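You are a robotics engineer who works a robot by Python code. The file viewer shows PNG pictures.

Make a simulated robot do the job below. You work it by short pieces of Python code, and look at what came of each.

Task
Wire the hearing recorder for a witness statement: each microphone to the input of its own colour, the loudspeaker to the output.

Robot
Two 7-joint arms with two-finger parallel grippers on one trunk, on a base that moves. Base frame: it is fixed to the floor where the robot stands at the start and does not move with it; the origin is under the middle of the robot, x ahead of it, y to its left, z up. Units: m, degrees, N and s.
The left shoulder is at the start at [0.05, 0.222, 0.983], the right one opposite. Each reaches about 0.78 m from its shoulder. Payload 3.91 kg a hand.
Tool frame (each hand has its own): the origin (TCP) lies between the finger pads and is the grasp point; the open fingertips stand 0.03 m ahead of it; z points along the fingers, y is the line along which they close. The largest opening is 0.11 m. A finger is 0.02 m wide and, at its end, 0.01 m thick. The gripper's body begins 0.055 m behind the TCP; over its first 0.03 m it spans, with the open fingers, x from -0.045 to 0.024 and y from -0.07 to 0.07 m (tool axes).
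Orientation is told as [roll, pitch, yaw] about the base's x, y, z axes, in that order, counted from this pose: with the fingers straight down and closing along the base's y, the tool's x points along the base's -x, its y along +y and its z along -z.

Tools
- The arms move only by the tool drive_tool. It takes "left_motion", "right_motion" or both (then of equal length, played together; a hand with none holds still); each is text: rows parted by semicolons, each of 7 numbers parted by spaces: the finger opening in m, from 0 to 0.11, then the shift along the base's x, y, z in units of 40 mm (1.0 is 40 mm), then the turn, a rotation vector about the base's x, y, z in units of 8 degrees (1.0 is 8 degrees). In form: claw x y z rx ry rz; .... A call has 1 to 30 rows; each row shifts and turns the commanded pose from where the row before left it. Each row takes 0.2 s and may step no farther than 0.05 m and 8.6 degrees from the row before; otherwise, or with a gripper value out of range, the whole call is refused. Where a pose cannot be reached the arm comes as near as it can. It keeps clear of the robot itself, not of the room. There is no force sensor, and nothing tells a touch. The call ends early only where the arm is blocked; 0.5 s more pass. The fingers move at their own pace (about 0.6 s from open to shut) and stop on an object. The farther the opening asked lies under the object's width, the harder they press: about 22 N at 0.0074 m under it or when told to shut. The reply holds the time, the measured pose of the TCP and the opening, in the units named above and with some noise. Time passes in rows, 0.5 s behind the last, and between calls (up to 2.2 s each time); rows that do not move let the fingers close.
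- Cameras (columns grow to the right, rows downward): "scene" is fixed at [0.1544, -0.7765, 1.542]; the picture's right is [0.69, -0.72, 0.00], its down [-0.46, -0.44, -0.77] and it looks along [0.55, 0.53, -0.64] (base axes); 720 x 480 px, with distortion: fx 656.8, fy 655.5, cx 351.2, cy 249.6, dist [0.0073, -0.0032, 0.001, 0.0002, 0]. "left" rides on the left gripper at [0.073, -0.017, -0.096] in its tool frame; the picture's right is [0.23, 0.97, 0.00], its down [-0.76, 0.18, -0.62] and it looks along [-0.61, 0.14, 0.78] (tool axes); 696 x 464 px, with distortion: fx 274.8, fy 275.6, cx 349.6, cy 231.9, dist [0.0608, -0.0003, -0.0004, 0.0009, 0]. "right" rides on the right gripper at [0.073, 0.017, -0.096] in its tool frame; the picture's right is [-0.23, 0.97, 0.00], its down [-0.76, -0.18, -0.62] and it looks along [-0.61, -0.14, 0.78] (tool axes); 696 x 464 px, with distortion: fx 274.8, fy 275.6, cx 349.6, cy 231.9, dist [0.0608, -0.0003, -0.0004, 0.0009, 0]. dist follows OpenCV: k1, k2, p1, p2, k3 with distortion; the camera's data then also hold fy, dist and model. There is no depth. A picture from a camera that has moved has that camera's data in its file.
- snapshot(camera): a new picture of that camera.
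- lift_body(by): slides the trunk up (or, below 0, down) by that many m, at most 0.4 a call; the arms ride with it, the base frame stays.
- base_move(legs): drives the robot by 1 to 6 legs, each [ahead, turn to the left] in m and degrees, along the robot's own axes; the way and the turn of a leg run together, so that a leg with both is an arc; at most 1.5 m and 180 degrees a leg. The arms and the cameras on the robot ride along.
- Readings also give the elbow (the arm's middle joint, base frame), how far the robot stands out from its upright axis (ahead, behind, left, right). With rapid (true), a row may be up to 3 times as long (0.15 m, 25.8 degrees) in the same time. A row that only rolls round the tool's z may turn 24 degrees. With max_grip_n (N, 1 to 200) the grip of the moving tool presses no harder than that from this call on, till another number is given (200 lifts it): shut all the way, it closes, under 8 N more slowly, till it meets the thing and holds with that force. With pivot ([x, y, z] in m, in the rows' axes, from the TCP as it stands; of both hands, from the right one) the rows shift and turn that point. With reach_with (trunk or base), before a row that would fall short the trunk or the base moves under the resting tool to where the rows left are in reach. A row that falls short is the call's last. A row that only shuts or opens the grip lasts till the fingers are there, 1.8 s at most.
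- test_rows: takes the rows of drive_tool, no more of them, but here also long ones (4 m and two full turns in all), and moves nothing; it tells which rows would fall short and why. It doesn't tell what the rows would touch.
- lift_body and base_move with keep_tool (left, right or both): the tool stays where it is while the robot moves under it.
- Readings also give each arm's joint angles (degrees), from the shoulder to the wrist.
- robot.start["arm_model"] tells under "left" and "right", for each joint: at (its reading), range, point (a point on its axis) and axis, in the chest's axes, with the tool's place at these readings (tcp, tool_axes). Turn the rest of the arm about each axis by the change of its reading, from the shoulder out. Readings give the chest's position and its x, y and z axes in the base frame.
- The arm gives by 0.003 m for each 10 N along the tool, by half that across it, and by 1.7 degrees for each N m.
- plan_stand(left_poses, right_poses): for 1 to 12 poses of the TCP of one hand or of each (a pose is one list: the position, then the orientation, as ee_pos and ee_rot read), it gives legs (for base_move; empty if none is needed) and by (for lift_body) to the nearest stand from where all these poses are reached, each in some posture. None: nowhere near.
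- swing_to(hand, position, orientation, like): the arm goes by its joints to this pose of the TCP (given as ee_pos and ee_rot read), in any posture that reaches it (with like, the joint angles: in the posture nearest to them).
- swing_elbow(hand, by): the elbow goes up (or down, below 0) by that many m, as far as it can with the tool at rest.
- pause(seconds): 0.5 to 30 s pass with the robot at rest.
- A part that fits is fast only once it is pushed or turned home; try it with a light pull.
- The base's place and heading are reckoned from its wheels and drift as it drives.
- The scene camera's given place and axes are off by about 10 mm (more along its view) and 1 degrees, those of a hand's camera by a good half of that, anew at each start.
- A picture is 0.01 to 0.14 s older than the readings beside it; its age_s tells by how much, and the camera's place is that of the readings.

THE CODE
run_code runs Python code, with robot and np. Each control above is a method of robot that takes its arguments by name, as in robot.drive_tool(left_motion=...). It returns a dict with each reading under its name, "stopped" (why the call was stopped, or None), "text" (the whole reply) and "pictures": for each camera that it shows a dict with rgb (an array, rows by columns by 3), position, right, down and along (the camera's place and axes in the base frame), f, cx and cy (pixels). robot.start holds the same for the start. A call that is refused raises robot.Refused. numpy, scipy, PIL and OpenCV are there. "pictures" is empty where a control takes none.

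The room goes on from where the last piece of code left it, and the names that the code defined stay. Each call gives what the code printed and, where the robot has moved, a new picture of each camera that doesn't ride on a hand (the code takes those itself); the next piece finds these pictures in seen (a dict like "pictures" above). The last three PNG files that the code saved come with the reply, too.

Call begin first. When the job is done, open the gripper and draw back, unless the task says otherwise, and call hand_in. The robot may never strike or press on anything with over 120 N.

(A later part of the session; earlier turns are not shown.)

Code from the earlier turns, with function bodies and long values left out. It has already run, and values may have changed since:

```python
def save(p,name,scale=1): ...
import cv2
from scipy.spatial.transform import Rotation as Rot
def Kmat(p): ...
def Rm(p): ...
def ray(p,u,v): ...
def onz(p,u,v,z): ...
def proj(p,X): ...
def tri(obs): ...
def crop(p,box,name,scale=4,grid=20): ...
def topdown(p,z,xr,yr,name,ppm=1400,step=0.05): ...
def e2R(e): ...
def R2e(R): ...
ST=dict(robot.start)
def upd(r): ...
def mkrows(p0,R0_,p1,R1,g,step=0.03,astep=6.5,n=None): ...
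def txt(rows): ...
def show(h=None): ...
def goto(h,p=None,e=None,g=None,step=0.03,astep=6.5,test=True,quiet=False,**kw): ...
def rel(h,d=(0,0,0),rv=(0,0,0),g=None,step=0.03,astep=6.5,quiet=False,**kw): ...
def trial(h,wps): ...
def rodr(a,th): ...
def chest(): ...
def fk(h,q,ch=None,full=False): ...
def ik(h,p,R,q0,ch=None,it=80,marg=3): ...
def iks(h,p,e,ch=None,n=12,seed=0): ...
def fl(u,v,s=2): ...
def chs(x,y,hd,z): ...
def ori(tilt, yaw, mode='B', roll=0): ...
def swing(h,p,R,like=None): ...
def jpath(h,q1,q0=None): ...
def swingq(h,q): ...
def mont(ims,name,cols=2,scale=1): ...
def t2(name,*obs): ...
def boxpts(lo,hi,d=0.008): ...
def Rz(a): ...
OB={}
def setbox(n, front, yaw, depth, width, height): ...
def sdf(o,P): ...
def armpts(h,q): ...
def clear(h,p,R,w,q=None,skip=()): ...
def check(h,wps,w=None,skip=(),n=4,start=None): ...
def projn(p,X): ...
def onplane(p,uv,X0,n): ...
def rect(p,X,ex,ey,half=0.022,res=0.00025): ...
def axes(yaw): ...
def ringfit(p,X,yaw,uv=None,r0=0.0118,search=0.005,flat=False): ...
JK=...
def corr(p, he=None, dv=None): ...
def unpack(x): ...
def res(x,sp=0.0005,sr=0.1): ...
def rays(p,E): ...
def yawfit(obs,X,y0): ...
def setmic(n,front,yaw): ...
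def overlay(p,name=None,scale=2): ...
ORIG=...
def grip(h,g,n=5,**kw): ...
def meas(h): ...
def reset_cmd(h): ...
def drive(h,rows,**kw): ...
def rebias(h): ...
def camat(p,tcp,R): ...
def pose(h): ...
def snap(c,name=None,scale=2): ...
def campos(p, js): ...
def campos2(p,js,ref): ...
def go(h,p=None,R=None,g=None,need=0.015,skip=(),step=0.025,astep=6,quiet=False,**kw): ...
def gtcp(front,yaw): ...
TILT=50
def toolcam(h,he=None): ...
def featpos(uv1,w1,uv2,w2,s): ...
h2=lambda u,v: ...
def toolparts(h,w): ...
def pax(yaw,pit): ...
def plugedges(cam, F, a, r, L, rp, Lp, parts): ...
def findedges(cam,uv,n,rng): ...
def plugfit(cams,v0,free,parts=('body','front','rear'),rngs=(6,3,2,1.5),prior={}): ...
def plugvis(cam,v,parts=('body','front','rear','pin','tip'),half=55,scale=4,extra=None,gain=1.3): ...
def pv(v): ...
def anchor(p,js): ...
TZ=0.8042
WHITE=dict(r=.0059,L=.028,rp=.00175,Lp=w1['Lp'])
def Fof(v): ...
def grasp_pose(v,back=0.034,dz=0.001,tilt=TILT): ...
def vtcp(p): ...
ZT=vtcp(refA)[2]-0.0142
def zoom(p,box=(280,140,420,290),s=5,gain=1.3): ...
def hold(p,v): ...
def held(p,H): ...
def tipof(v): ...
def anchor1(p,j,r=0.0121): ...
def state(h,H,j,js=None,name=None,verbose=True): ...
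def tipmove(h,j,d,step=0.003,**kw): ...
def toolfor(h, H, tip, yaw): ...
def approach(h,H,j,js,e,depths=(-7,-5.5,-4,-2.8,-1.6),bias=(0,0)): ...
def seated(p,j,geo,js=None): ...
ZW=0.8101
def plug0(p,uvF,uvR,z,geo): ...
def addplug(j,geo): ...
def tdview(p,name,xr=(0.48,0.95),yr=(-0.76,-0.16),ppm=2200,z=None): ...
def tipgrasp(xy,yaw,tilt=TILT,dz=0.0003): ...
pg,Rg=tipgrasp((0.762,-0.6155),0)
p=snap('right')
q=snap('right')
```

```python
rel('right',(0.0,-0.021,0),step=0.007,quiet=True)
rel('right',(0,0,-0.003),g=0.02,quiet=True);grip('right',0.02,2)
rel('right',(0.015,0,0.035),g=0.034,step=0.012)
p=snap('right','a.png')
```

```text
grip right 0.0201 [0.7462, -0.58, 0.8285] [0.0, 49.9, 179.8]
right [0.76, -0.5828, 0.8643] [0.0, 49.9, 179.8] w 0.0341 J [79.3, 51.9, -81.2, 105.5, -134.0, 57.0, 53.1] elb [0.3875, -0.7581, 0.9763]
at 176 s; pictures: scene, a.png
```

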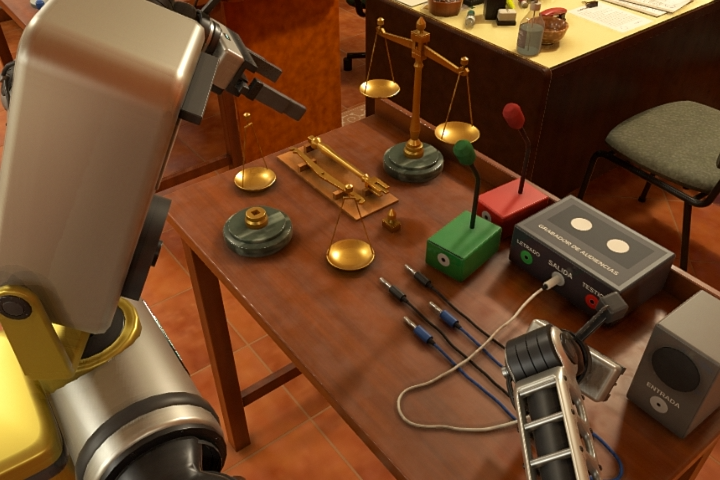

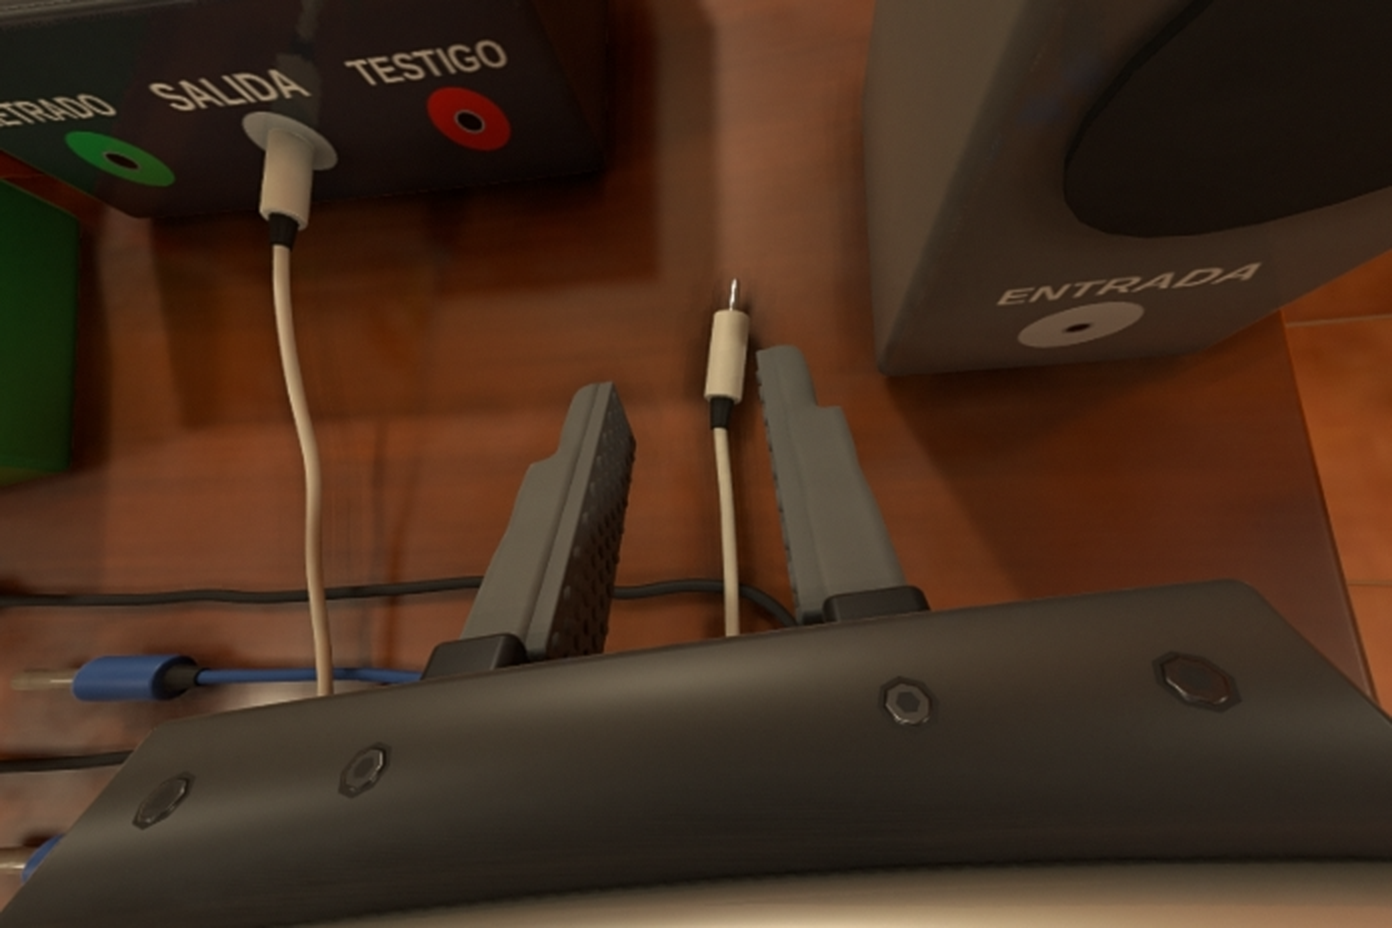

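```python
js2=('letrado','testigo')
pA=anchor(p,js2)
w2=plugfit([pA],plug0(pA,h2(731,315),h2(723,402),ZW,WHITE),['x','y','yaw']);print(pv(w2))
f=ringfit(pA,*JK['spk']);Xs=onz(pA,*f['uv'],0.8355);print('spk',f['X'],f['r'],Xs,yawfit([(pA,f['E'])],Xs,-7.7))
JK['spk']=[Xs,-7.8];setbox('spk',Xs,-7.8,0.10,0.085,0.15)
pg,Rg=grasp_pose(w2,back=0.0355,dz=0.0008)
grip('right',0.028,2)
go('right',pg+[0,0,0.009],Rg,need=0.004,step=0.012)
p=snap('right');pA=anchor(p,js2);w2=plugfit([pA],w2,['x','y','yaw']);print(pv(w2),vtcp(pA))
pg,Rg=grasp_pose(w2,back=0.0355,dz=0.0008)
rel('right',pg-vtcp(pA),Rot.from_matrix(Rg@p['R'].T).as_rotvec(degrees=True),step=0.003)
p=snap('right','a.png');pA=anchor(p,js2);print('now',vtcp(pA),'want',pg)
```

```text
x=821.83 y=-592.64 z=810.10 yaw=-14.87 pit=0.00 r=5.90 L=28.00 rp=1.75 Lp=14.00 rms=0.12
spk [ 0.7855 -0.6735  0.8398] 0.011810991736849378 [ 0.787  -0.6757  0.8355] -7.785353941992787
  grip right 0.0279 [0.7601, -0.5828, 0.8643] [0.0, 49.9, 179.8]
 chk right finger/table 9, finger/spk 18, cam/spk 22, body/table 37 | q [78, 43, -84, 98, -145, 66, 69] marg 19 err 0.0000
  at [ 0.7884 -0.5819  0.8364] dp [0.9 1.6 0.2] [0.3 0.2 0.3] w 0.0279 J [79, 43, -84, 98, -144, 66, 69] elbz 0.9655 chz 1.0065
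x=819.26 y=-597.36 z=810.10 yaw=-25.10 pit=0.00 r=5.90 L=28.00 rp=1.75 Lp=14.00 rms=0.74 [ 0.7828 -0.5861  0.8432]
right [0.7919, -0.5776, 0.8273] [0.0, 51.0, 154.9] w 0.0272 J [77.3, 36.9, -84.1, 94.7, -149.9, 75.1, 78.8] elb [0.4471, -0.7068, 0.9495]
code29:27: RuntimeWarning: invalid value encountered in divide
  sc=np.linalg.norm(D.mean(1),axis=1);k=sc.argmax();cx,cy,r=c0+gx[k,0],c0+gy[k,0],gr[k,0];col=D[k].mean(0);col/=np.linalg.norm(col)
Traceback (most recent call last):
  File "code66", line 13, in <module>
    p=snap('right','a.png');pA=anchor(p,js2);print('now',vtcp(pA),'want',pg)
                               ~~~~~~^^^^^^^
  File "code50", line 64, in anchor
    q=dict(p);q['position']=campos2(p,js,p)[0];return q
                            ~~~~~~~^^^^^^^^
  File "code40", line 6, in campos2
    f=ringfit(p,*JK[j]);o,d=ray(ref,*f['uv']);M=np.eye(3)-np.outer(d,d);A+=M;b+=M@JK[j][0];uv.append(f['uv'])
  File "code29", line 36, in ringfit
    q=np.percentile(np.abs(fit.fun),80)*res*1000
      ~~~~~~~~~~~~~^^^^^^^^^^^^^^^^^^^^
IndexError: index -1 is out of bounds for axis 0 with size 0
at 180 s; pictures: scene, a.png
```

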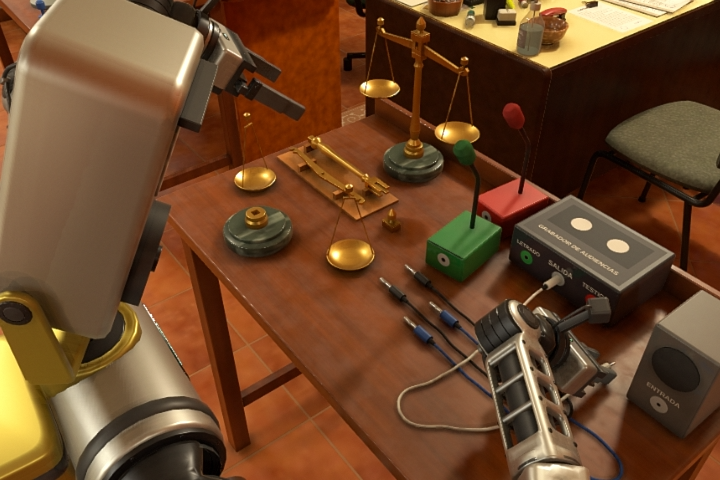

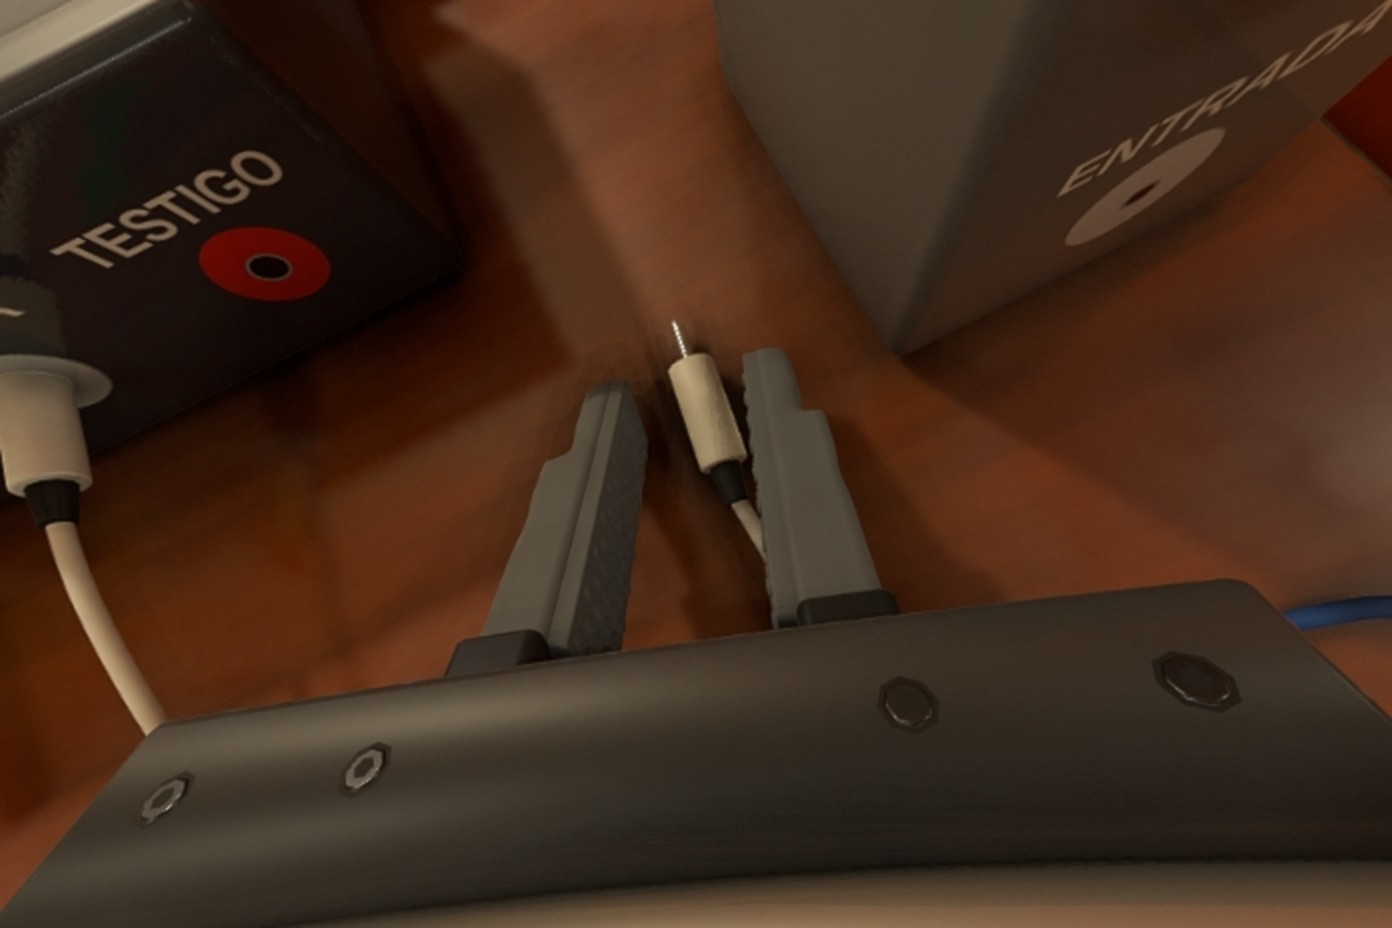

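```python
rel('right',(0,0,0.016),step=0.006)
def inview(p,j,m=4):
    a,ex,ez=axes(JK[j][1]);uv=projn(p,JK[j][0]+0.013*np.array([ex,-ex,ez,-ez]))
    return (JK[j][0]-p['position'])@p['along']>0.05 and uv[:,0].min()>m and uv[:,0].max()<695-m and uv[:,1].min()>m and uv[:,1].max()<300
RR0=0.0121
def anchor(p,js,tol=0.0035,verbose=False):
    # camera position from ring directions, ring sizes (weak) and the reading (weak)
    A=np.eye(3)/.001**2;b=A@p['position'];used=[]
    for j in js:
        if not inview(p,j): continue
        try: f=ringfit(p,*JK[j])
        except Exception: continue
        if f['q']>0.3 or abs(f['r']-RR0)>0.0005: continue
        o,d=ray(p,*f['uv']);M=(np.eye(3)-np.outer(d,d))/.00005**2;A+=M;b+=M@JK[j][0]
        D=np.linalg.norm(f['X']-o)*RR0/f['r'];M=np.outer(d,d)/(0.003*D)**2;A+=M;b+=M@(JK[j][0]-d*D);used.append(j)
    q=dict(p);q['position']=np.linalg.solve(A,b);q['used']=used
    if verbose: print('anchor',used,np.round((q['position']-p['position'])*1000,1))
    if np.abs(q['position']-p['position']).max()>tol: raise RuntimeError('anchor off %s %s'%(used,q['position']-p['position']))
    return q
go('right',[0.7885,-0.583,0.838],ori(TILT,-15),need=0.004,step=0.005)
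p=snap('right','a.png');pA=anchor(p,('testigo',),verbose=True)
w2=plugfit([pA],dict(w2,x=.8218,y=-.5926,yaw=-15),['x','y','yaw']);print(pv(w2),vtcp(pA))
print(pv(plugfit([pA],w2,['x','y','z','yaw'],rngs=(2,1.5))))
save(plugvis(pA,w2),'b.png')
```

```text
right [0.7934, -0.5769, 0.8346] [0.3, 50.5, 154.8] w 0.0279 J [78.3, 36.6, -83.4, 94.4, -148.4, 76.2, 77.8] elb [0.4497, -0.7107, 0.9541]
 chk right finger/table 9, finger/spk 18, cam/spk 22, body/table 36 | q [81, 43, -87, 97, -143, 65, 70] marg 18 err 0.0000
  at [ 0.7888 -0.5829  0.8388] dp [0.3 0.1 0.8] [-0.1 -0.1  0.5] w 0.0279 J [78, 43, -83, 98, -144, 66, 68] elbz 0.9599 chz 1.0062
anchor ['testigo'] [-0.3 -0.3 -0.2]
x=821.50 y=-592.60 z=810.10 yaw=-15.08 pit=0.00 r=5.90 L=28.00 rp=1.75 Lp=14.00 rms=0.15 [ 0.7883 -0.5842  0.8385]
x=820.57 y=-592.63 z=812.38 yaw=-14.96 pit=0.00 r=5.90 L=28.00 rp=1.75 Lp=14.00 rms=0.08
at 181 s; pictures: scene, a.png, b.png
```

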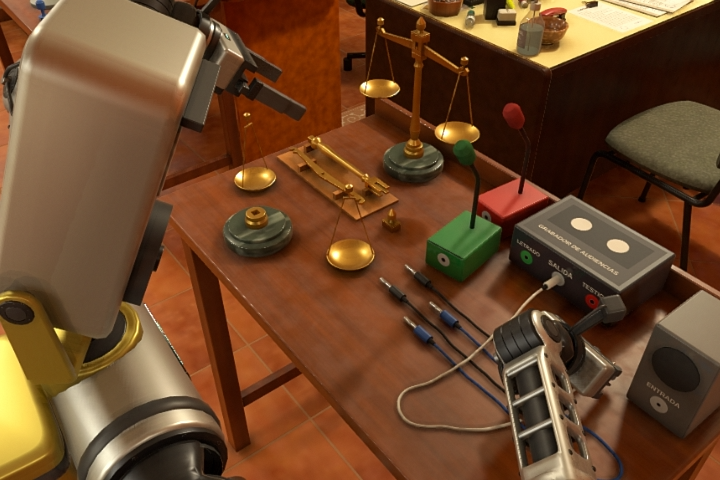

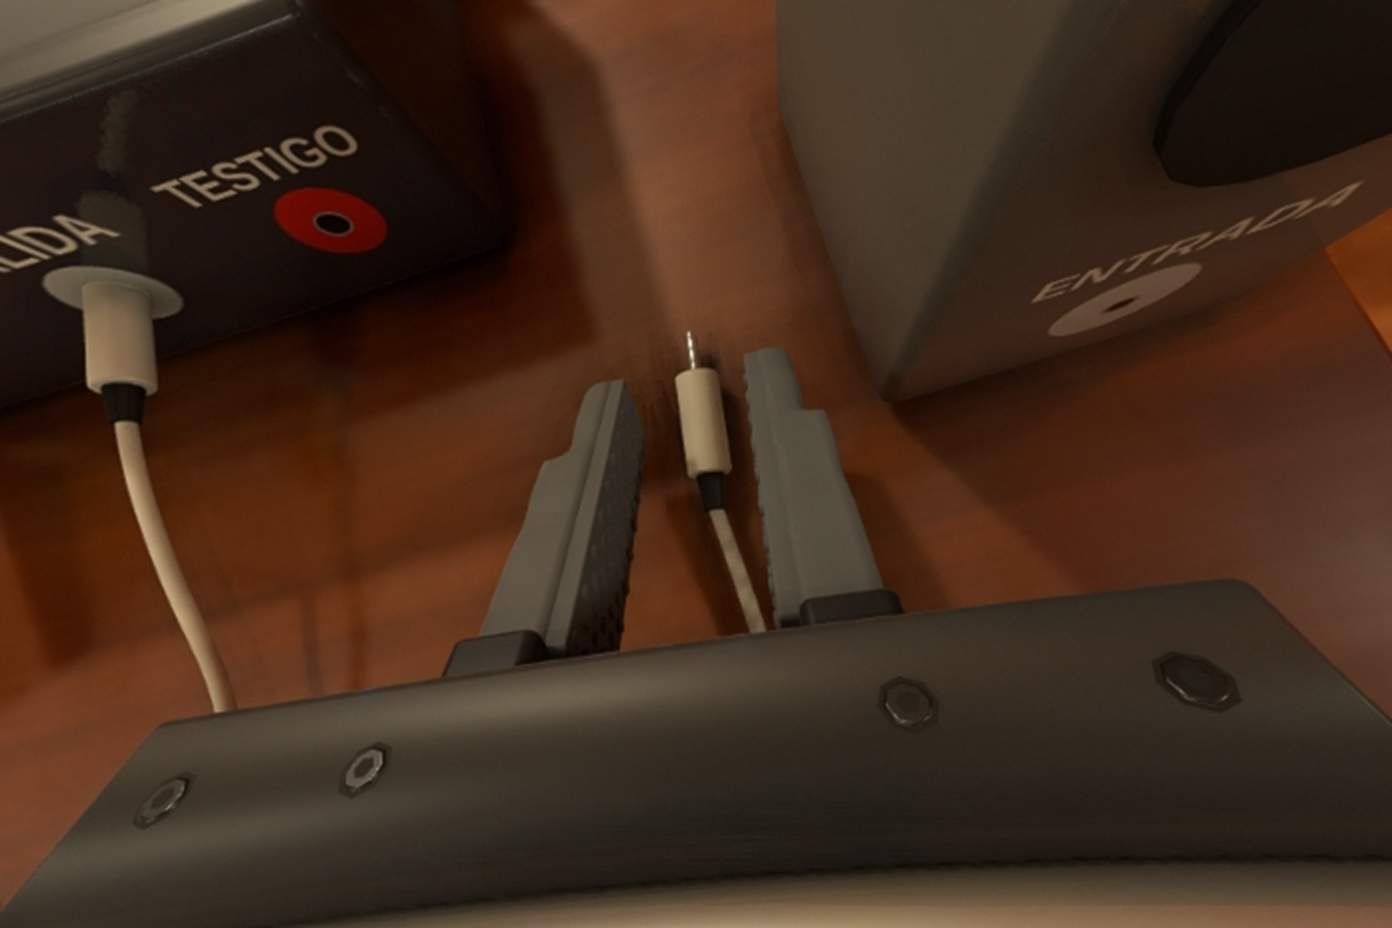

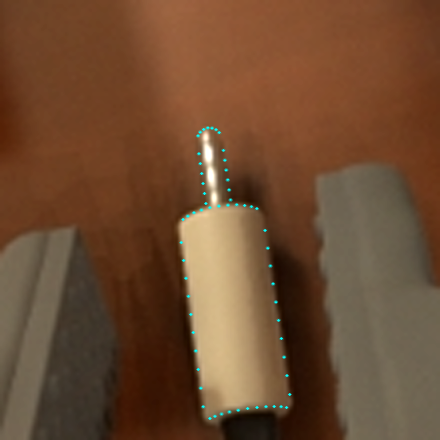

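```python
def descend(h,v,js,back=0.0355,dz=0.0008,tol=0.0012):
    for it in range(3):
        p=snap(h);pA=anchor(p,js);v=plugfit([pA],v,['x','y','yaw'],parts=('body','front'),rngs=(5,3,1.5))
        if v['rms']>0.35: raise RuntimeError('plug fit poor')
        pg,Rg=grasp_pose(v,back=back,dz=dz);d=pg-vtcp(pA);rv=Rot.from_matrix(Rg@p['R'].T).as_rotvec(degrees=True)
        print(pA['used'],pv(v),'d',np.round(d*1000,1),np.round(rv,1))
        if np.abs(d[:2]).max()<.002 and abs(d[2])<tol*.7 and np.abs(rv).max()<2: break
        if np.abs(d).max()>.015 or np.abs(rv).max()>5: raise RuntimeError('large correction')
        if it<2: rel(h,d*(1 if it==0 else .7),rv if it==0 else (0,0,0),step=0.003,quiet=True)
    return v,pA
def take(h,v,js):
    grip(h,2*v['r']+0.006,2);grip(h,0.0,6)
    g0=snap(h);gA=anchor(g0,js,verbose=True);z=gA['R'][:,2];yaw=np.degrees(np.arctan2(-gA['R'][0,1],gA['R'][1,1]));yaw=(yaw-v['yaw']+90)%180-90+v['yaw']
    vg=plugfit([gA],dict(v,yaw=yaw),['x','y'],parts=('front','nose'),rngs=(5,3,1.5));print(pv(vg),'tcp',vtcp(gA))
    H=hold(gA,vg);rel(h,(0,0,0.03),step=0.008,quiet=True)
    g1=snap(h);v1=held(g1,H);v1b=plugfit([g1],v1,['x','y'],parts=('front','nose'),rngs=(3,1.5));print('slip',(Fof(v1b)-Fof(v1))*1000)
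    mont([plugvis(gA,vg,half=70),plugvis(g1,v1,half=70)],'a.png');return H
w2,pA=descend('right',w2,('testigo',))
H=take('right',w2,('testigo',))
```

```text
['testigo'] x=821.58 y=-592.59 z=810.10 yaw=-14.99 pit=0.00 r=5.90 L=28.00 rp=1.75 Lp=14.00 rms=0.09 d [ -1.    0.7 -11.3] [ 0.1  0.1 -0.5]
['testigo'] x=821.35 y=-592.84 z=810.10 yaw=-14.68 pit=0.00 r=5.90 L=28.00 rp=1.75 Lp=14.00 rms=0.11 d [1.9 0.7 0.3] [-0.  -0.   0.5]
  grip right 0.0178 [0.7863, -0.5841, 0.826] [0.0, 50.0, 164.8]
  grip right 0.0102 [0.7863, -0.5841, 0.826] [0.0, 50.0, 164.8]
anchor ['testigo'] [ 0.  -0.  -0.4]
x=821.37 y=-593.84 z=810.10 yaw=-15.20 pit=0.00 r=5.90 L=28.00 rp=1.75 Lp=14.00 rms=0.08 tcp [ 0.7851 -0.5845  0.8269]
slip [-0.015   0.0323  0.    ]
at 186 s; pictures: scene, a.png
```

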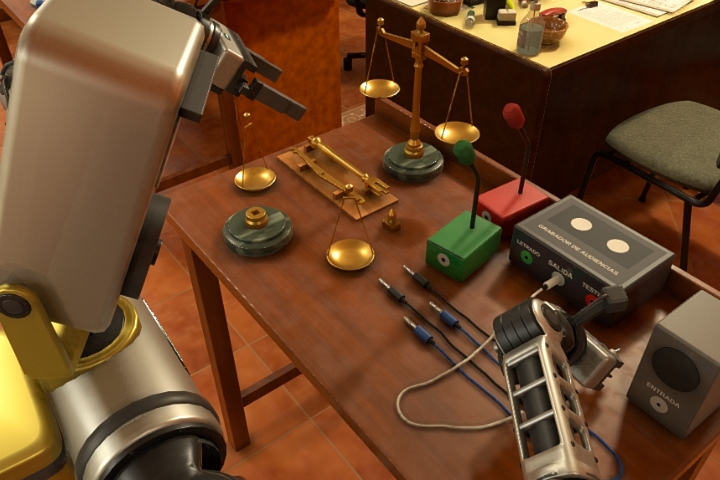

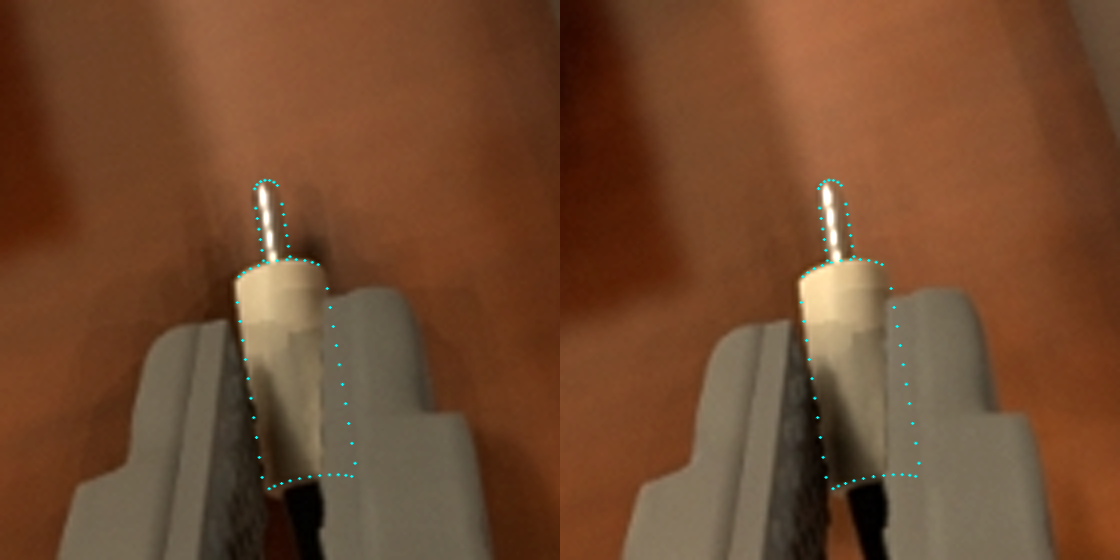

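```python
j='spk';a,ex,ez=axes(JK[j][1])
go('right',[0.70,-0.585,0.862],ori(TILT,-10),step=0.015)
pt,Rt=toolfor('right',H,JK[j][0]-a*0.04+[0,0,0.003],JK[j][1]);go('right',pt,Rt,step=0.015)
p=snap('right');pA=anchor(p,('testigo',),verbose=True);f=ringfit(pA,*JK['spk']);print(f['X'],f['r'],f['q'],onz(pA,*f['uv'],0.8355),yawfit([(pA,f['E'])],f['X'],-7.7))
pt,Rt=toolfor('right',H,JK[j][0]-a*0.013,JK[j][1]);go('right',pt,Rt,step=0.008,need=0.01)
p=snap('right','a.png');pA=anchor(p,('testigo',),verbose=True);f=ringfit(pA,*JK['spk']);print(f['X'],f['r'],f['q'],onz(pA,*f['uv'],0.8355),yawfit([(pA,f['E'])],f['X'],-7.7))
```

```text
chk right finger/spk 28, finger/table 29, cam/spk 42, body/table 57 | q [81, 58, -85, 121, -142, 69, 71] marg 21 err 0.0000
  at [ 0.6989 -0.5838  0.8628] dp [-1.1  1.2  0.8] [ 0.   0.1 -0.1] w 0.0102 J [76, 57, -80, 121, -143, 71, 69] elbz 0.9753 chz 1.0124
 chk right finger/table 28, body/table 56, finger/spk 62, cam/spk 92 | q [75, 69, -79, 116, -136, 55, 56] marg 23 err 0.0000
  at [ 0.696  -0.6646  0.856 ] dp [-0.3 -0.9  0.6] [0.  0.3 0.1] w 0.0102 J [75, 69, -80, 115, -135, 55, 56] elbz 0.9863 chz 1.0147
anchor ['testigo'] [ 0.3 -0.6 -0.2]
[ 0.7869 -0.676   0.8354] 0.012145237517282612 0.04669008410086876 [ 0.7868 -0.676   0.8355] -7.9534582765093775
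 chk right finger/table 25, finger/spk 35, body/table 53, cam/spk 65 | q [75, 65, -79, 109, -135, 54, 54] marg 29 err 0.0000
  at [ 0.7241 -0.6664  0.8541] dp [1.1 1.  1.7] [-0.1 -0.4 -0.1] w 0.0102 J [75, 65, -80, 109, -135, 54, 54] elbz 0.9818 chz 1.0147
anchor ['testigo'] [0.4 0.3 0.2]
[ 0.7869 -0.6759  0.8351] 0.012171945002861454 0.06547146566394595 [ 0.7867 -0.6759  0.8355] -7.898516066941319
at 191 s; pictures: scene, a.png
```

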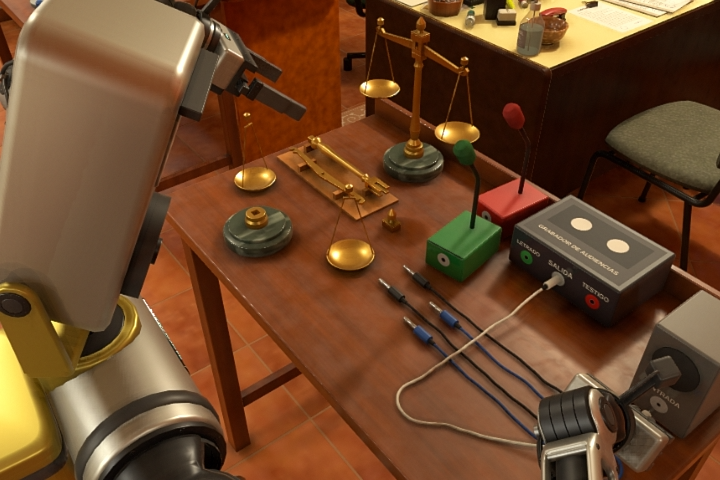

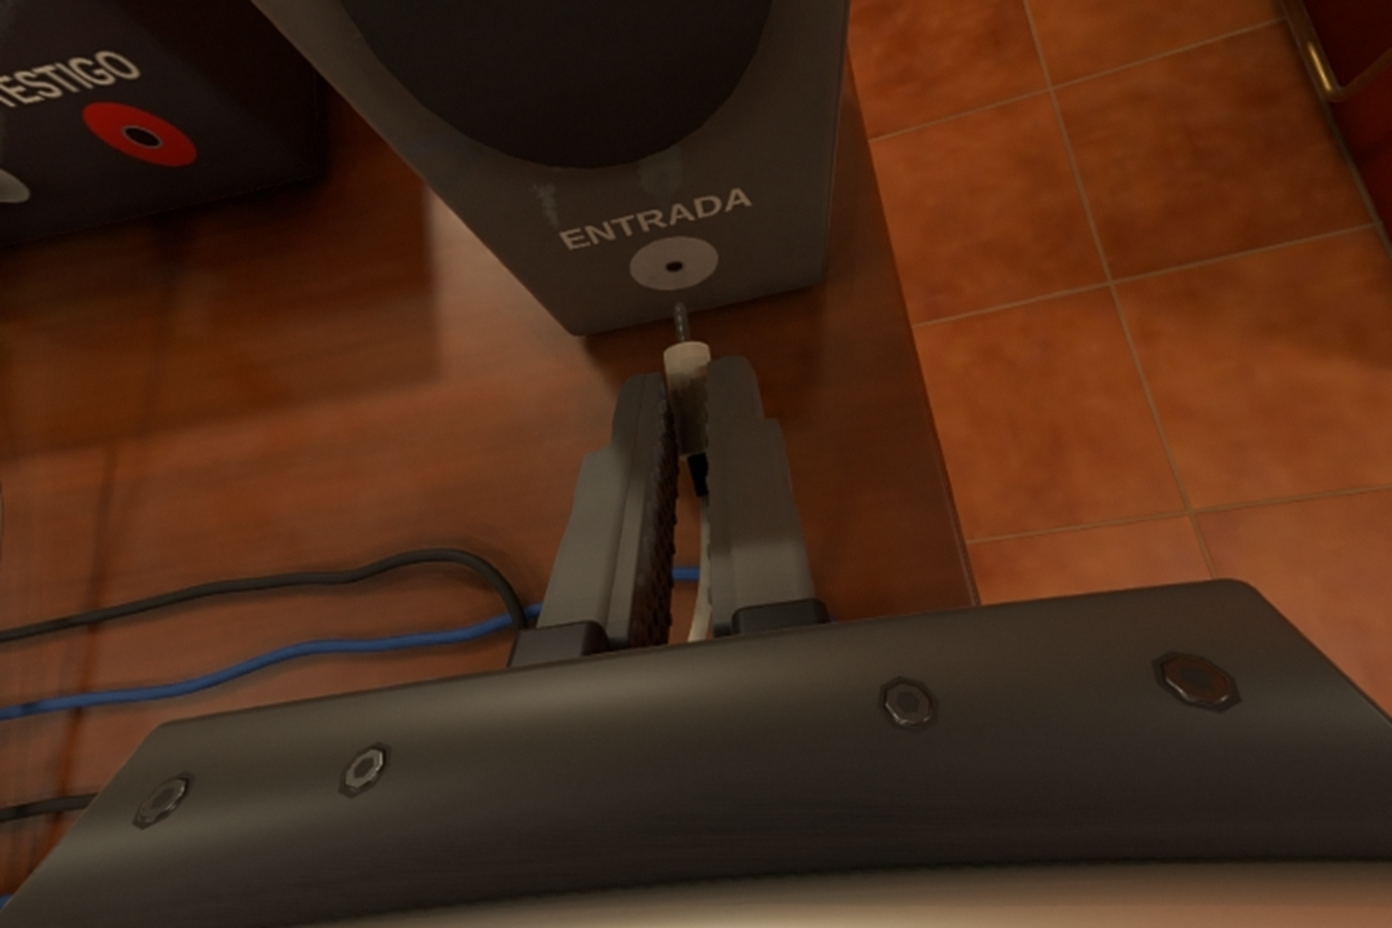

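```python
JK['spk']=[np.array([0.7868,-0.6759,0.8355]),-7.9];jsS=('spk','testigo')
e,v,q,im=state('right',H,j,jsS)
e,ims=approach('right',H,j,jsS,e)
def enter(h,H,j,js,e,d=3.5):
    tipmove(h,j,(d,-.33*e[1],-.33*e[2]),step=0.0012);e,v,q,im=state(h,H,j,js);return e,im
e,im=enter('right',H,j,jsS,e);ims.append(im);cmd=-1.6+3.5
if e[0]>0.8:
    tipmove('right',j,(3,0,0),step=0.0015);cmd+=3;e,v,q,im=state('right',H,j,jsS);ims.append(im)
mont(ims[-3:],'a.png',3,0.8)
```

```text
tip: depth -12.20 right -0.09 up 1.99 | yaw 0.2 pit 0.4 | slip fwd 0.03 right 0.08 | vis-meas [0.5 0.3 0.1] w 0.0102
tip: depth -6.98 right 0.61 up -0.16 | yaw 0.2 pit 0.4 | slip fwd 0.02 right 0.09 | vis-meas [-1.  -0.1 -0.1] w 0.0102
tip: depth -6.28 right -0.39 up -0.72 | yaw 0.2 pit 0.5 | slip fwd 0.04 right 0.10 | vis-meas [ 0.4 -1.2 -0. ] w 0.0102
tip: depth -4.00 right 0.22 up -0.88 | yaw 0.1 pit 0.4 | slip fwd 0.05 right 0.09 | vis-meas [0.8 0.  0. ] w 0.0102
tip: depth -3.30 right 0.96 up -0.60 | yaw 0.1 pit 0.4 | slip fwd 0.06 right 0.08 | vis-meas [-0.3 -0.6 -0.2] w 0.0102
tip: depth -1.47 right 0.93 up 0.13 | yaw 0.3 pit 0.3 | slip fwd 0.01 right 0.09 | vis-meas [ 0.4 -0.5  0.1] w 0.0102
tip: depth 1.76 right -0.04 up 0.81 | yaw 0.2 pit 0.5 | slip fwd 0.04 right 0.12 | vis-meas [ 0.5 -0.4  0.4] w 0.0102
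tip: depth 4.31 right -0.08 up 0.82 | yaw 0.1 pit 0.2 | slip fwd 0.05 right 0.12 | vis-meas [-0.1 -0.3  1. ] w 0.0102
at 195 s; pictures: scene, a.png
```

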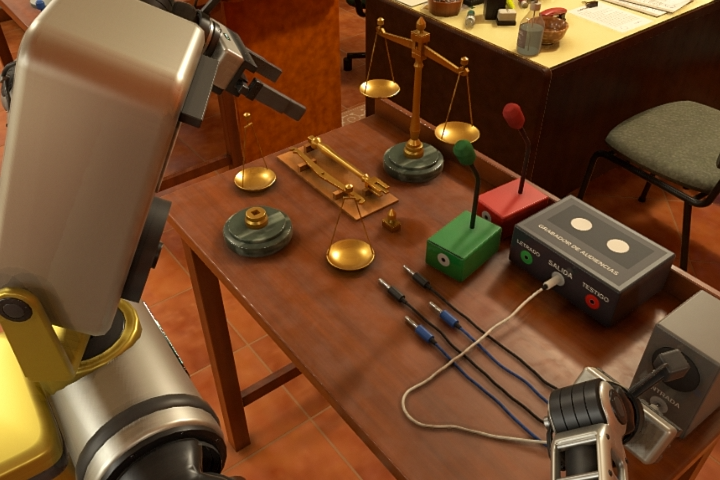

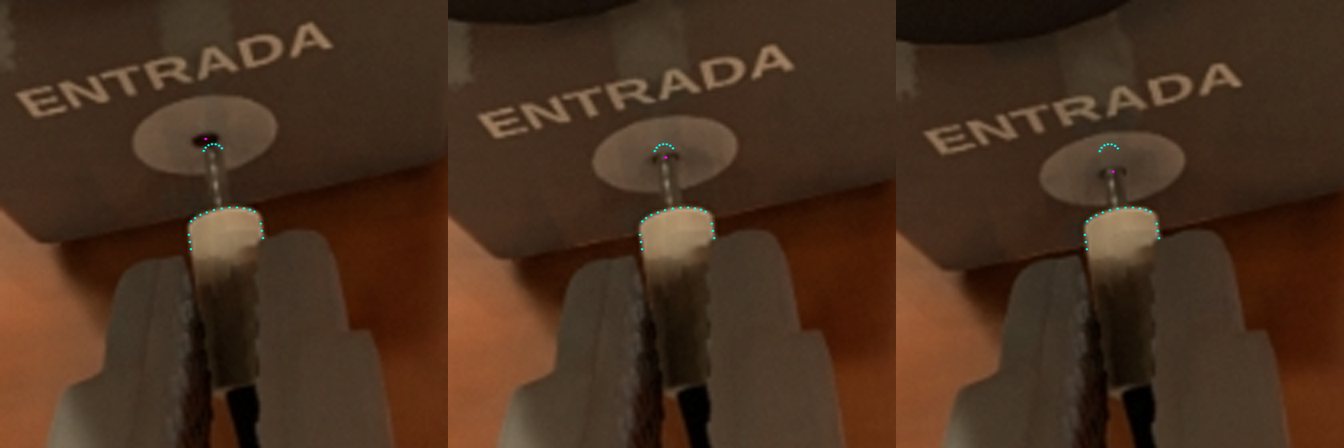

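```python
def push(h,H,j,js,cmd,steps,maxlag=8,home=None):
    ims=[];home=H['geo']['Lp']-0.0006 if home is None else home
    for d in steps:
        tipmove(h,j,(d,0,0),step=0.0012);cmd+=d;print('cmd %.1f'%cmd,end=' ');e,v,q,im=state(h,H,j,js);ims.append(im)
        try:
            f=ringfit(q,*JK[j],search=.008);X=onz(q,*f['uv'],JK[j][0][2]);sl=(X-JK[j][0])@axes(JK[j][1])[0]*1000;print('     device slid %.2f (q %.2f r %.2f)'%(sl,f['q'],f['r']*1000),q['used'])
        except Exception: sl=0
        if cmd-e[0]>maxlag or e[0]>home*1000 or sl>3: break
    mont(ims[-6:],'a.png',3,0.8);return cmd,e
cmd,e=push('right',H,j,('testigo',),cmd,[3,3,2,2,2,1.5,1.5])
```

```text
cmd 7.9 tip: depth 7.49 right -0.46 up 0.69 | yaw 0.2 pit 0.2 | slip fwd 0.01 right 0.14 | vis-meas [-0.6 -0.7  0.2] w 0.0102
     device slid 0.15 (q 0.08 r 12.12) ['testigo']
cmd 10.9 tip: depth 8.49 right -0.14 up 0.36 | yaw 0.1 pit 0.1 | slip fwd 0.03 right 0.13 | vis-meas [-0.2 -0.4 -0.7] w 0.0102
     device slid -0.26 (q 0.08 r 12.16) ['testigo']
cmd 12.9 tip: depth 9.98 right -0.40 up 0.68 | yaw 0.0 pit 0.1 | slip fwd 0.02 right 0.13 | vis-meas [-0.6  0.7 -0.2] w 0.0102
     device slid 0.80 (q 0.12 r 12.02) ['testigo']
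cmd 14.9 tip: depth 13.43 right -0.61 up 0.17 | yaw 0.1 pit -0.2 | slip fwd 0.03 right 0.13 | vis-meas [-0.4 -0.6 -0.7] w 0.0102
     device slid 3.65 (q 0.10 r 11.46) ['testigo']
at 198 s; pictures: scene, a.png
```

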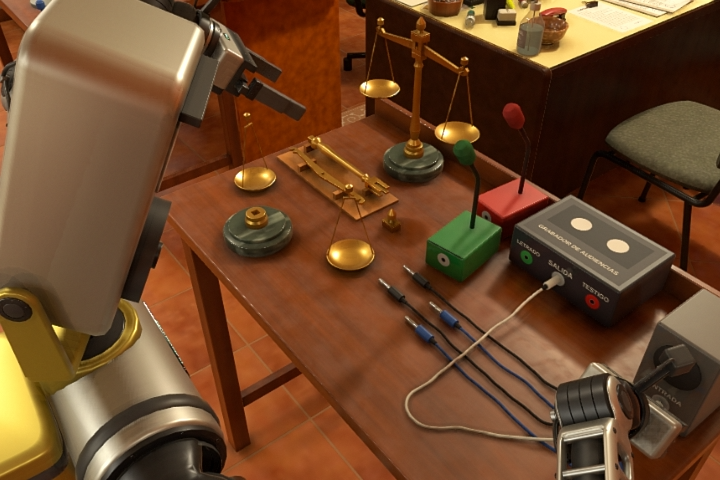

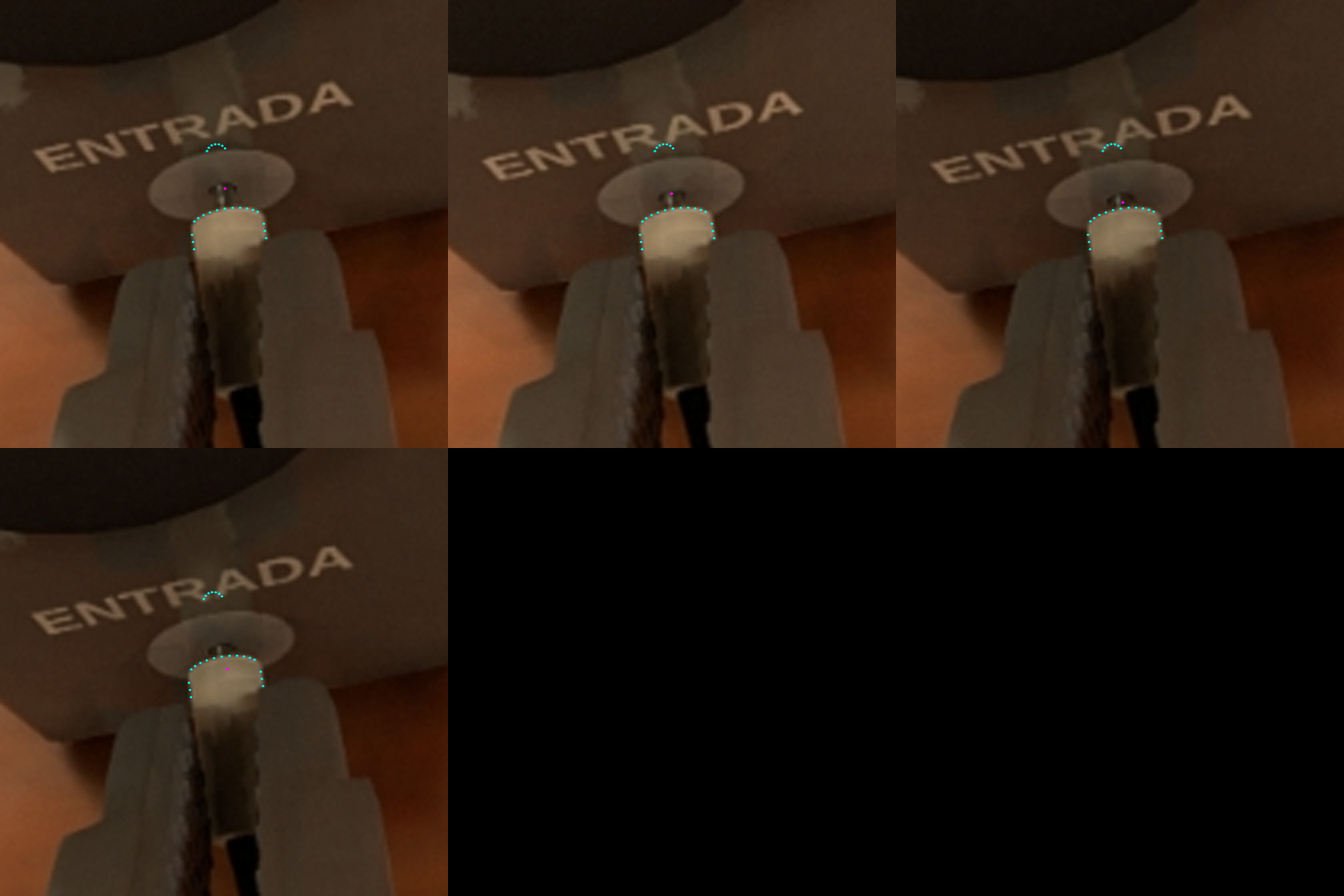

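```python
tipmove('right',j,(-6,0,0),step=0.002);tipmove('right',j,(-30,0,0),step=0.004)
p=snap('right');pA=anchor(p,('testigo',),verbose=True);f=ringfit(pA,*JK['spk'],search=.008);X=onz(pA,*f['uv'],0.8355);f=ringfit(pA,X,-7.9);yy=yawfit([(pA,f['E'])],X,-7.7);print(X,yy,f['r'])
JK['spk']=[X,yy];setbox('spk',X,yy,0.10,0.085,0.15)
v1=held(p,H);print('slip',(Fof(plugfit([p],v1,['x','y'],parts=('front','nose'),rngs=(3,1.5)))-Fof(v1))*1000)
print(ST['robot x, y, heading'],ST['chest position']);show()
top=X+axes(yy)[0]*0.055;top[2]=TZ+0.15
for (bx,by,hd) in[(0.23,-0.278,-25),(0.28,-0.305,-28),(0.27,-0.30,-35)]:
  for tl,yw in((45,-60),(45,-75),(55,-65)):
    pl=top-axes(yw)[0]*0.017+[0,0,0.023]
    o=iks('left',pl,ori(tl,yw),chs(bx,by,hd,1.02),n=5)
    print(bx,by,hd,tl,yw,[(np.round(q).astype(int).tolist(),round(m),np.round(e_,2).tolist()) for q,m,e_ in o[:2]])
```

```text
anchor ['testigo'] [ 0.  -0.5  1.2]
[ 0.791  -0.6759  0.8355] -7.99807593802753 0.01214016262074013
slip [ 0.0287 -0.1484  0.    ]
[0.2295, -0.2782, -10.9] [0.2295, -0.2757, 1.0088]
left [0.6577, -0.0992, 1.1236] [-0.4, 50.1, 154.9] w 0.1099 J [133.9, 72.1, -82.8, 123.3, -83.8, 84.5, 41.7] elb [0.4506, 0.1891, 1.0889]
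right [0.7164, -0.6645, 0.8521] [0.0, 50.3, 172.1] w 0.0102 J [77.6, 65.9, -82.1, 110.9, -135.3, 53.9, 55.5] elb [0.3213, -0.7884, 0.9844]
0.23 -0.278 -25 45 -60 []
0.23 -0.278 -25 45 -75 []
0.23 -0.278 -25 55 -65 []
0.28 -0.305 -28 45 -60 [([103, 1, -96, 49, -90, 51, 20], 24, [0.68, -0.28, 1.09]), ([99, 2, -86, 49, 80, -56, -160], 12, [0.68, -0.28, 1.07])]
0.28 -0.305 -28 45 -75 [([101, 2, -94, 42, -73, 51, -9], 25, [0.68, -0.28, 1.08]), ([96, 1, -79, 42, -89, 57, -8], 24, [0.68, -0.28, 1.05])]
0.28 -0.305 -28 55 -65 [([107, 7, -108, 60, -86, 32, 23], 30, [0.69, -0.25, 1.1]), ([98, 9, -91, 60, 79, -42, -158], 14, [0.7, -0.25, 1.06])]
0.27 -0.3 -35 45 -60 [([104, 13, -97, 58, -95, 52, 25], 36, [0.7, -0.27, 1.09]), ([99, 13, -88, 58, 78, -56, -155], 17, [0.7, -0.27, 1.07])]
0.27 -0.3 -35 45 -75 [([102, 14, -95, 52, -77, 51, -3], 37, [0.7, -0.27, 1.08]), ([94, 13, -77, 52, -94, 58, -2], 36, [0.71, -0.27, 1.05])]
0.27 -0.3 -35 55 -65 [([107, 18, -106, 67, -94, 35, 29], 41, [0.71, -0.25, 1.1]), ([99, 19, -93, 67, 76, -42, -153], 19, [0.72, -0.24, 1.07])]
at 201 s; pictures: scene
```

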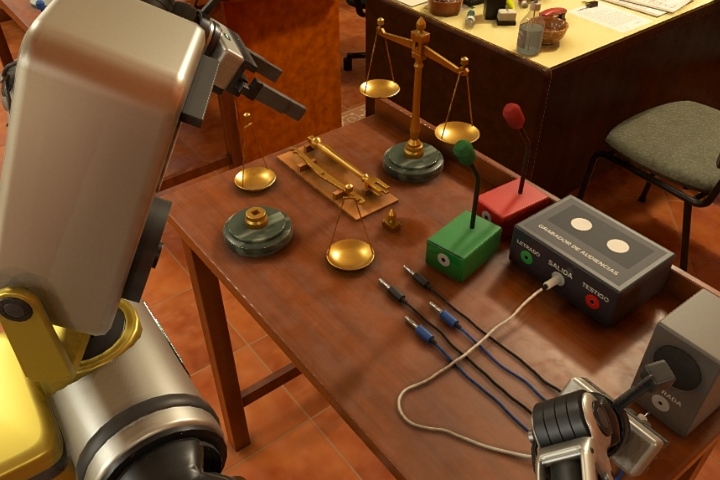

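```python
tipmove('right',j,(-15,0,5),step=0.006)
r=upd(robot.base_move(legs=[[0,-24],[0.045,0]],keep_tool='right'));print(r['text'])
p=snap('right','a.png')
for jj in('spk','testigo'):
    f=ringfit(p,*JK[jj],search=.009);X=onz(p,*f['uv'],0.8355);f=ringfit(p,X,JK[jj][1]);print(jj,(X-JK[jj][0])*1000,f['r'],f['q'],yawfit([(p,f['E'])],X,-7.7))
```

```text
clock: 207.3
left_ee_pos: [0.732, -0.3247, 1.1236]
left_ee_rot: [-0.4, 49.9, 129.7]
left_width: 0.1099
left_joint angles: [133.0, 72.3, -82.1, 123.3, -83.8, 84.6, 41.4]
left_elbow: [0.6598, 0.0263, 1.087]
right_ee_pos: [0.6994, -0.6663, 0.8565]
right_ee_rot: [0.0, 50.2, 171.8]
right_width: 0.0102
right_joint angles: [80.0, 33.2, -83.7, 101.7, -134.8, 56.2, 51.1]
right_elbow: [0.2988, -0.7796, 0.9678]
trunk travel left (down, up): [-0.254, 0.229]
robot x, y, heading: [0.2654, -0.2994, -35.9]
stands out: [0.596, 0.293, 0.563, 0.429]
chest position: [0.2687, -0.3023, 1.0116]
chest axes: [[0.8113, -0.5846, -0.0006], [0.5846, 0.8113, 0.0], [0.0004, -0.0004, 1.0]]
spk [-3.1891 -2.2637  0.    ] 0.01208268503077897 0.043147805729811854 -8.204618239773534
testigo [-2.6833 -3.179  -0.0303] 0.01201276560078094 0.04858621830615812 -7.9629603324010985
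at 207 s; pictures: scene, a.png
```

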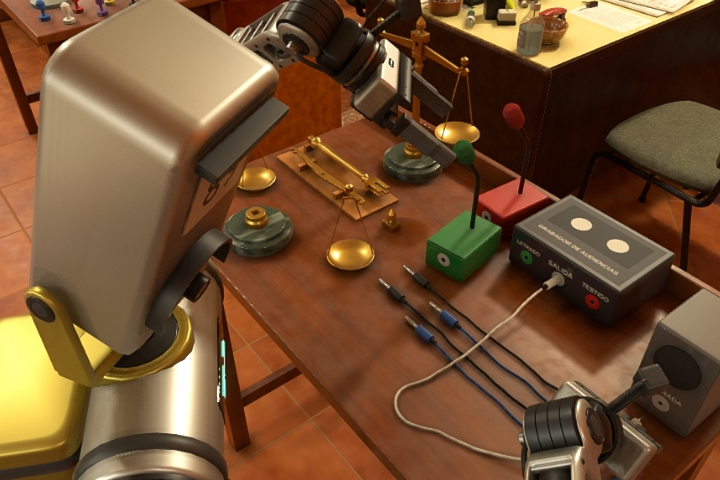

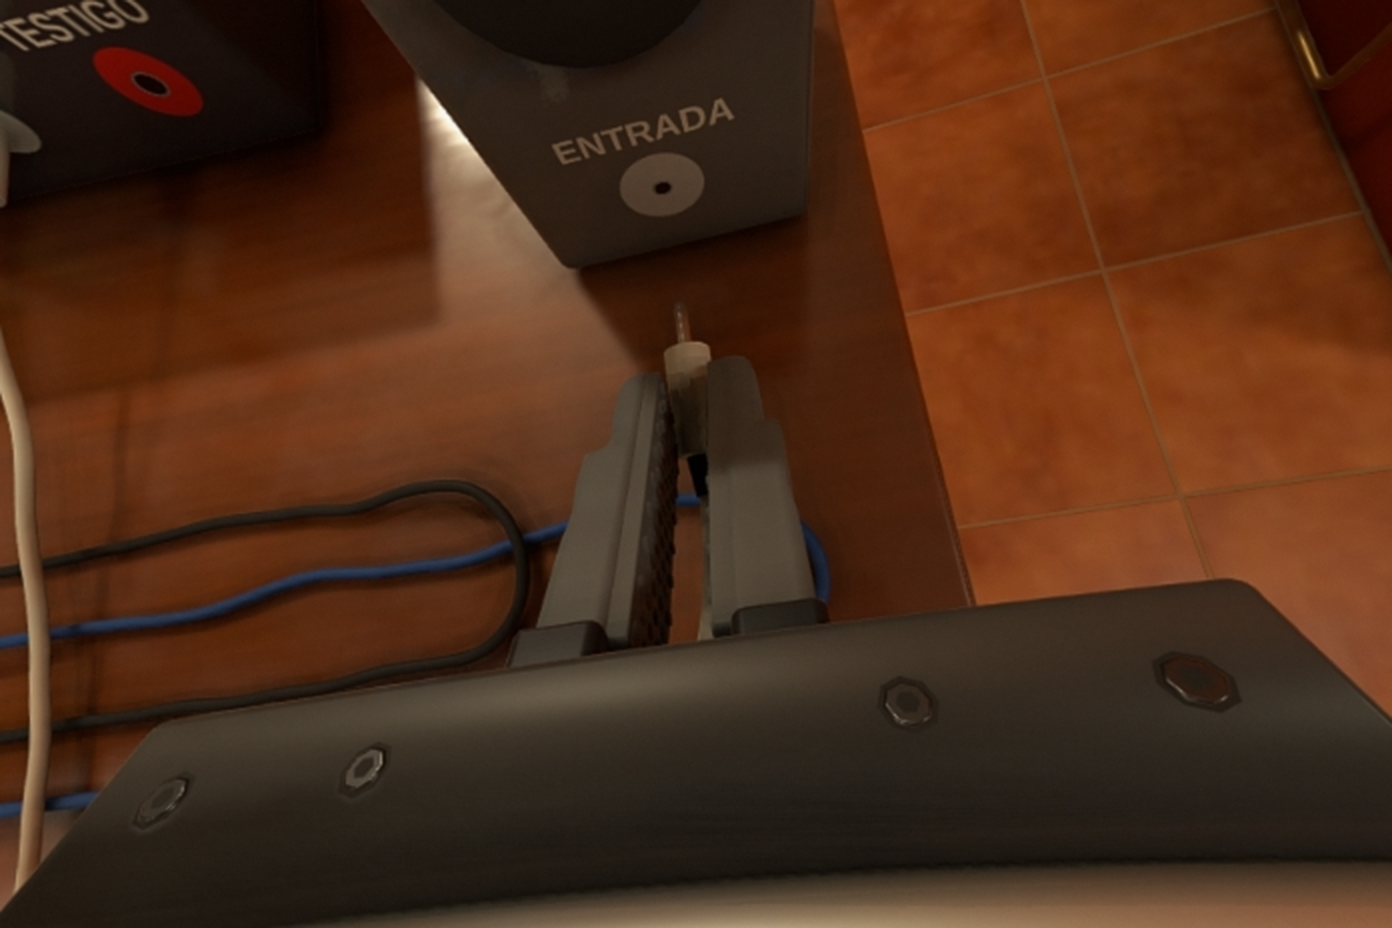

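```python
WT=[np.eye(3),np.zeros(3)]
def reframe(d,dyaw,c):
    R=Rz(dyaw);c=np.array([c[0],c[1],0.]);t=c+np.array([d[0],d[1],0])-R@c
    for D in(JK,ORIG):
        for k in D: D[k]=[R@D[k][0]+t,D[k][1]+dyaw]
    for k,o in OB.items():
        OB[k]=('box',R@o[1]+t,R@o[2],o[3]) if o[0]=='box' else ('cap',R@o[1]+t,R@o[2]+t,o[3])
    WT[0]=R@WT[0];WT[1]=R@WT[1]+t
def scene():
    q=snap('scene');R,t=WT
    q['position']=R@q['position']+t
    for k in('right','down','along'): q[k]=R@q[k]
    return q
reframe((-0.0029,-0.0028),-0.2,(0.84,-0.6))
X,yy=JK['spk'];top=X+axes(yy)[0]*0.055;top[2]=TZ+0.15
yl=-70
pl=top-axes(yl)[0]*0.015+[0,0,0.025]
grip('left',0.03,4)
check('left',[([0.76,-0.50,1.10],ori(47,-62)),(pl+[0,0,.04],ori(45,yl)),(pl,ori(45,yl))],n=6)
go('left',[0.76,-0.50,1.10],ori(47,-62),need=0.03)
go('left',pl+[0,0,.04],ori(45,yl),need=0.02)
q=snap('left');overlay(q,'a.png');
```

```text
grip left 0.0304 [0.7303, -0.3236, 1.124] [-0.4, 49.9, 129.7]
 chk left finger/spk 0, body/spk 42, arm/greenhead 49, hand/otherhand 57, finger/greenhead 82, body/greenhead 90 | q [99, 14, -85, 54, -93, 56, 8] marg 22 err 0.0000
 chk left finger/greenhead 82, body/greenhead 90, arm/hanger2 98, arm/hanger 115 | q [117, 44, -82, 101, -92, 73, 35] marg 22 err 0.0000
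  at [ 0.7605 -0.5014  1.1022] dp [ 0.5 -1.4  2.2] [0.1 0.  0.1] w 0.0304 J [120, 44, -87, 100, -90, 70, 35] elbz 1.1269 chz 1.0116
 chk left finger/spk 40, arm/greenhead 61, hand/otherhand 67, body/spk 79 | q [103, 13, -85, 50, -89, 60, 5] marg 36 err 0.0000
  at [ 0.8343 -0.6706  1.0196] dp [-2.8  1.7  0.4] [-0.  -0.2  0.1] w 0.0304 J [104, 13, -87, 51, -88, 58, 6] elbz 1.0848 chz 1.0116
at 214 s; pictures: scene, a.png
```

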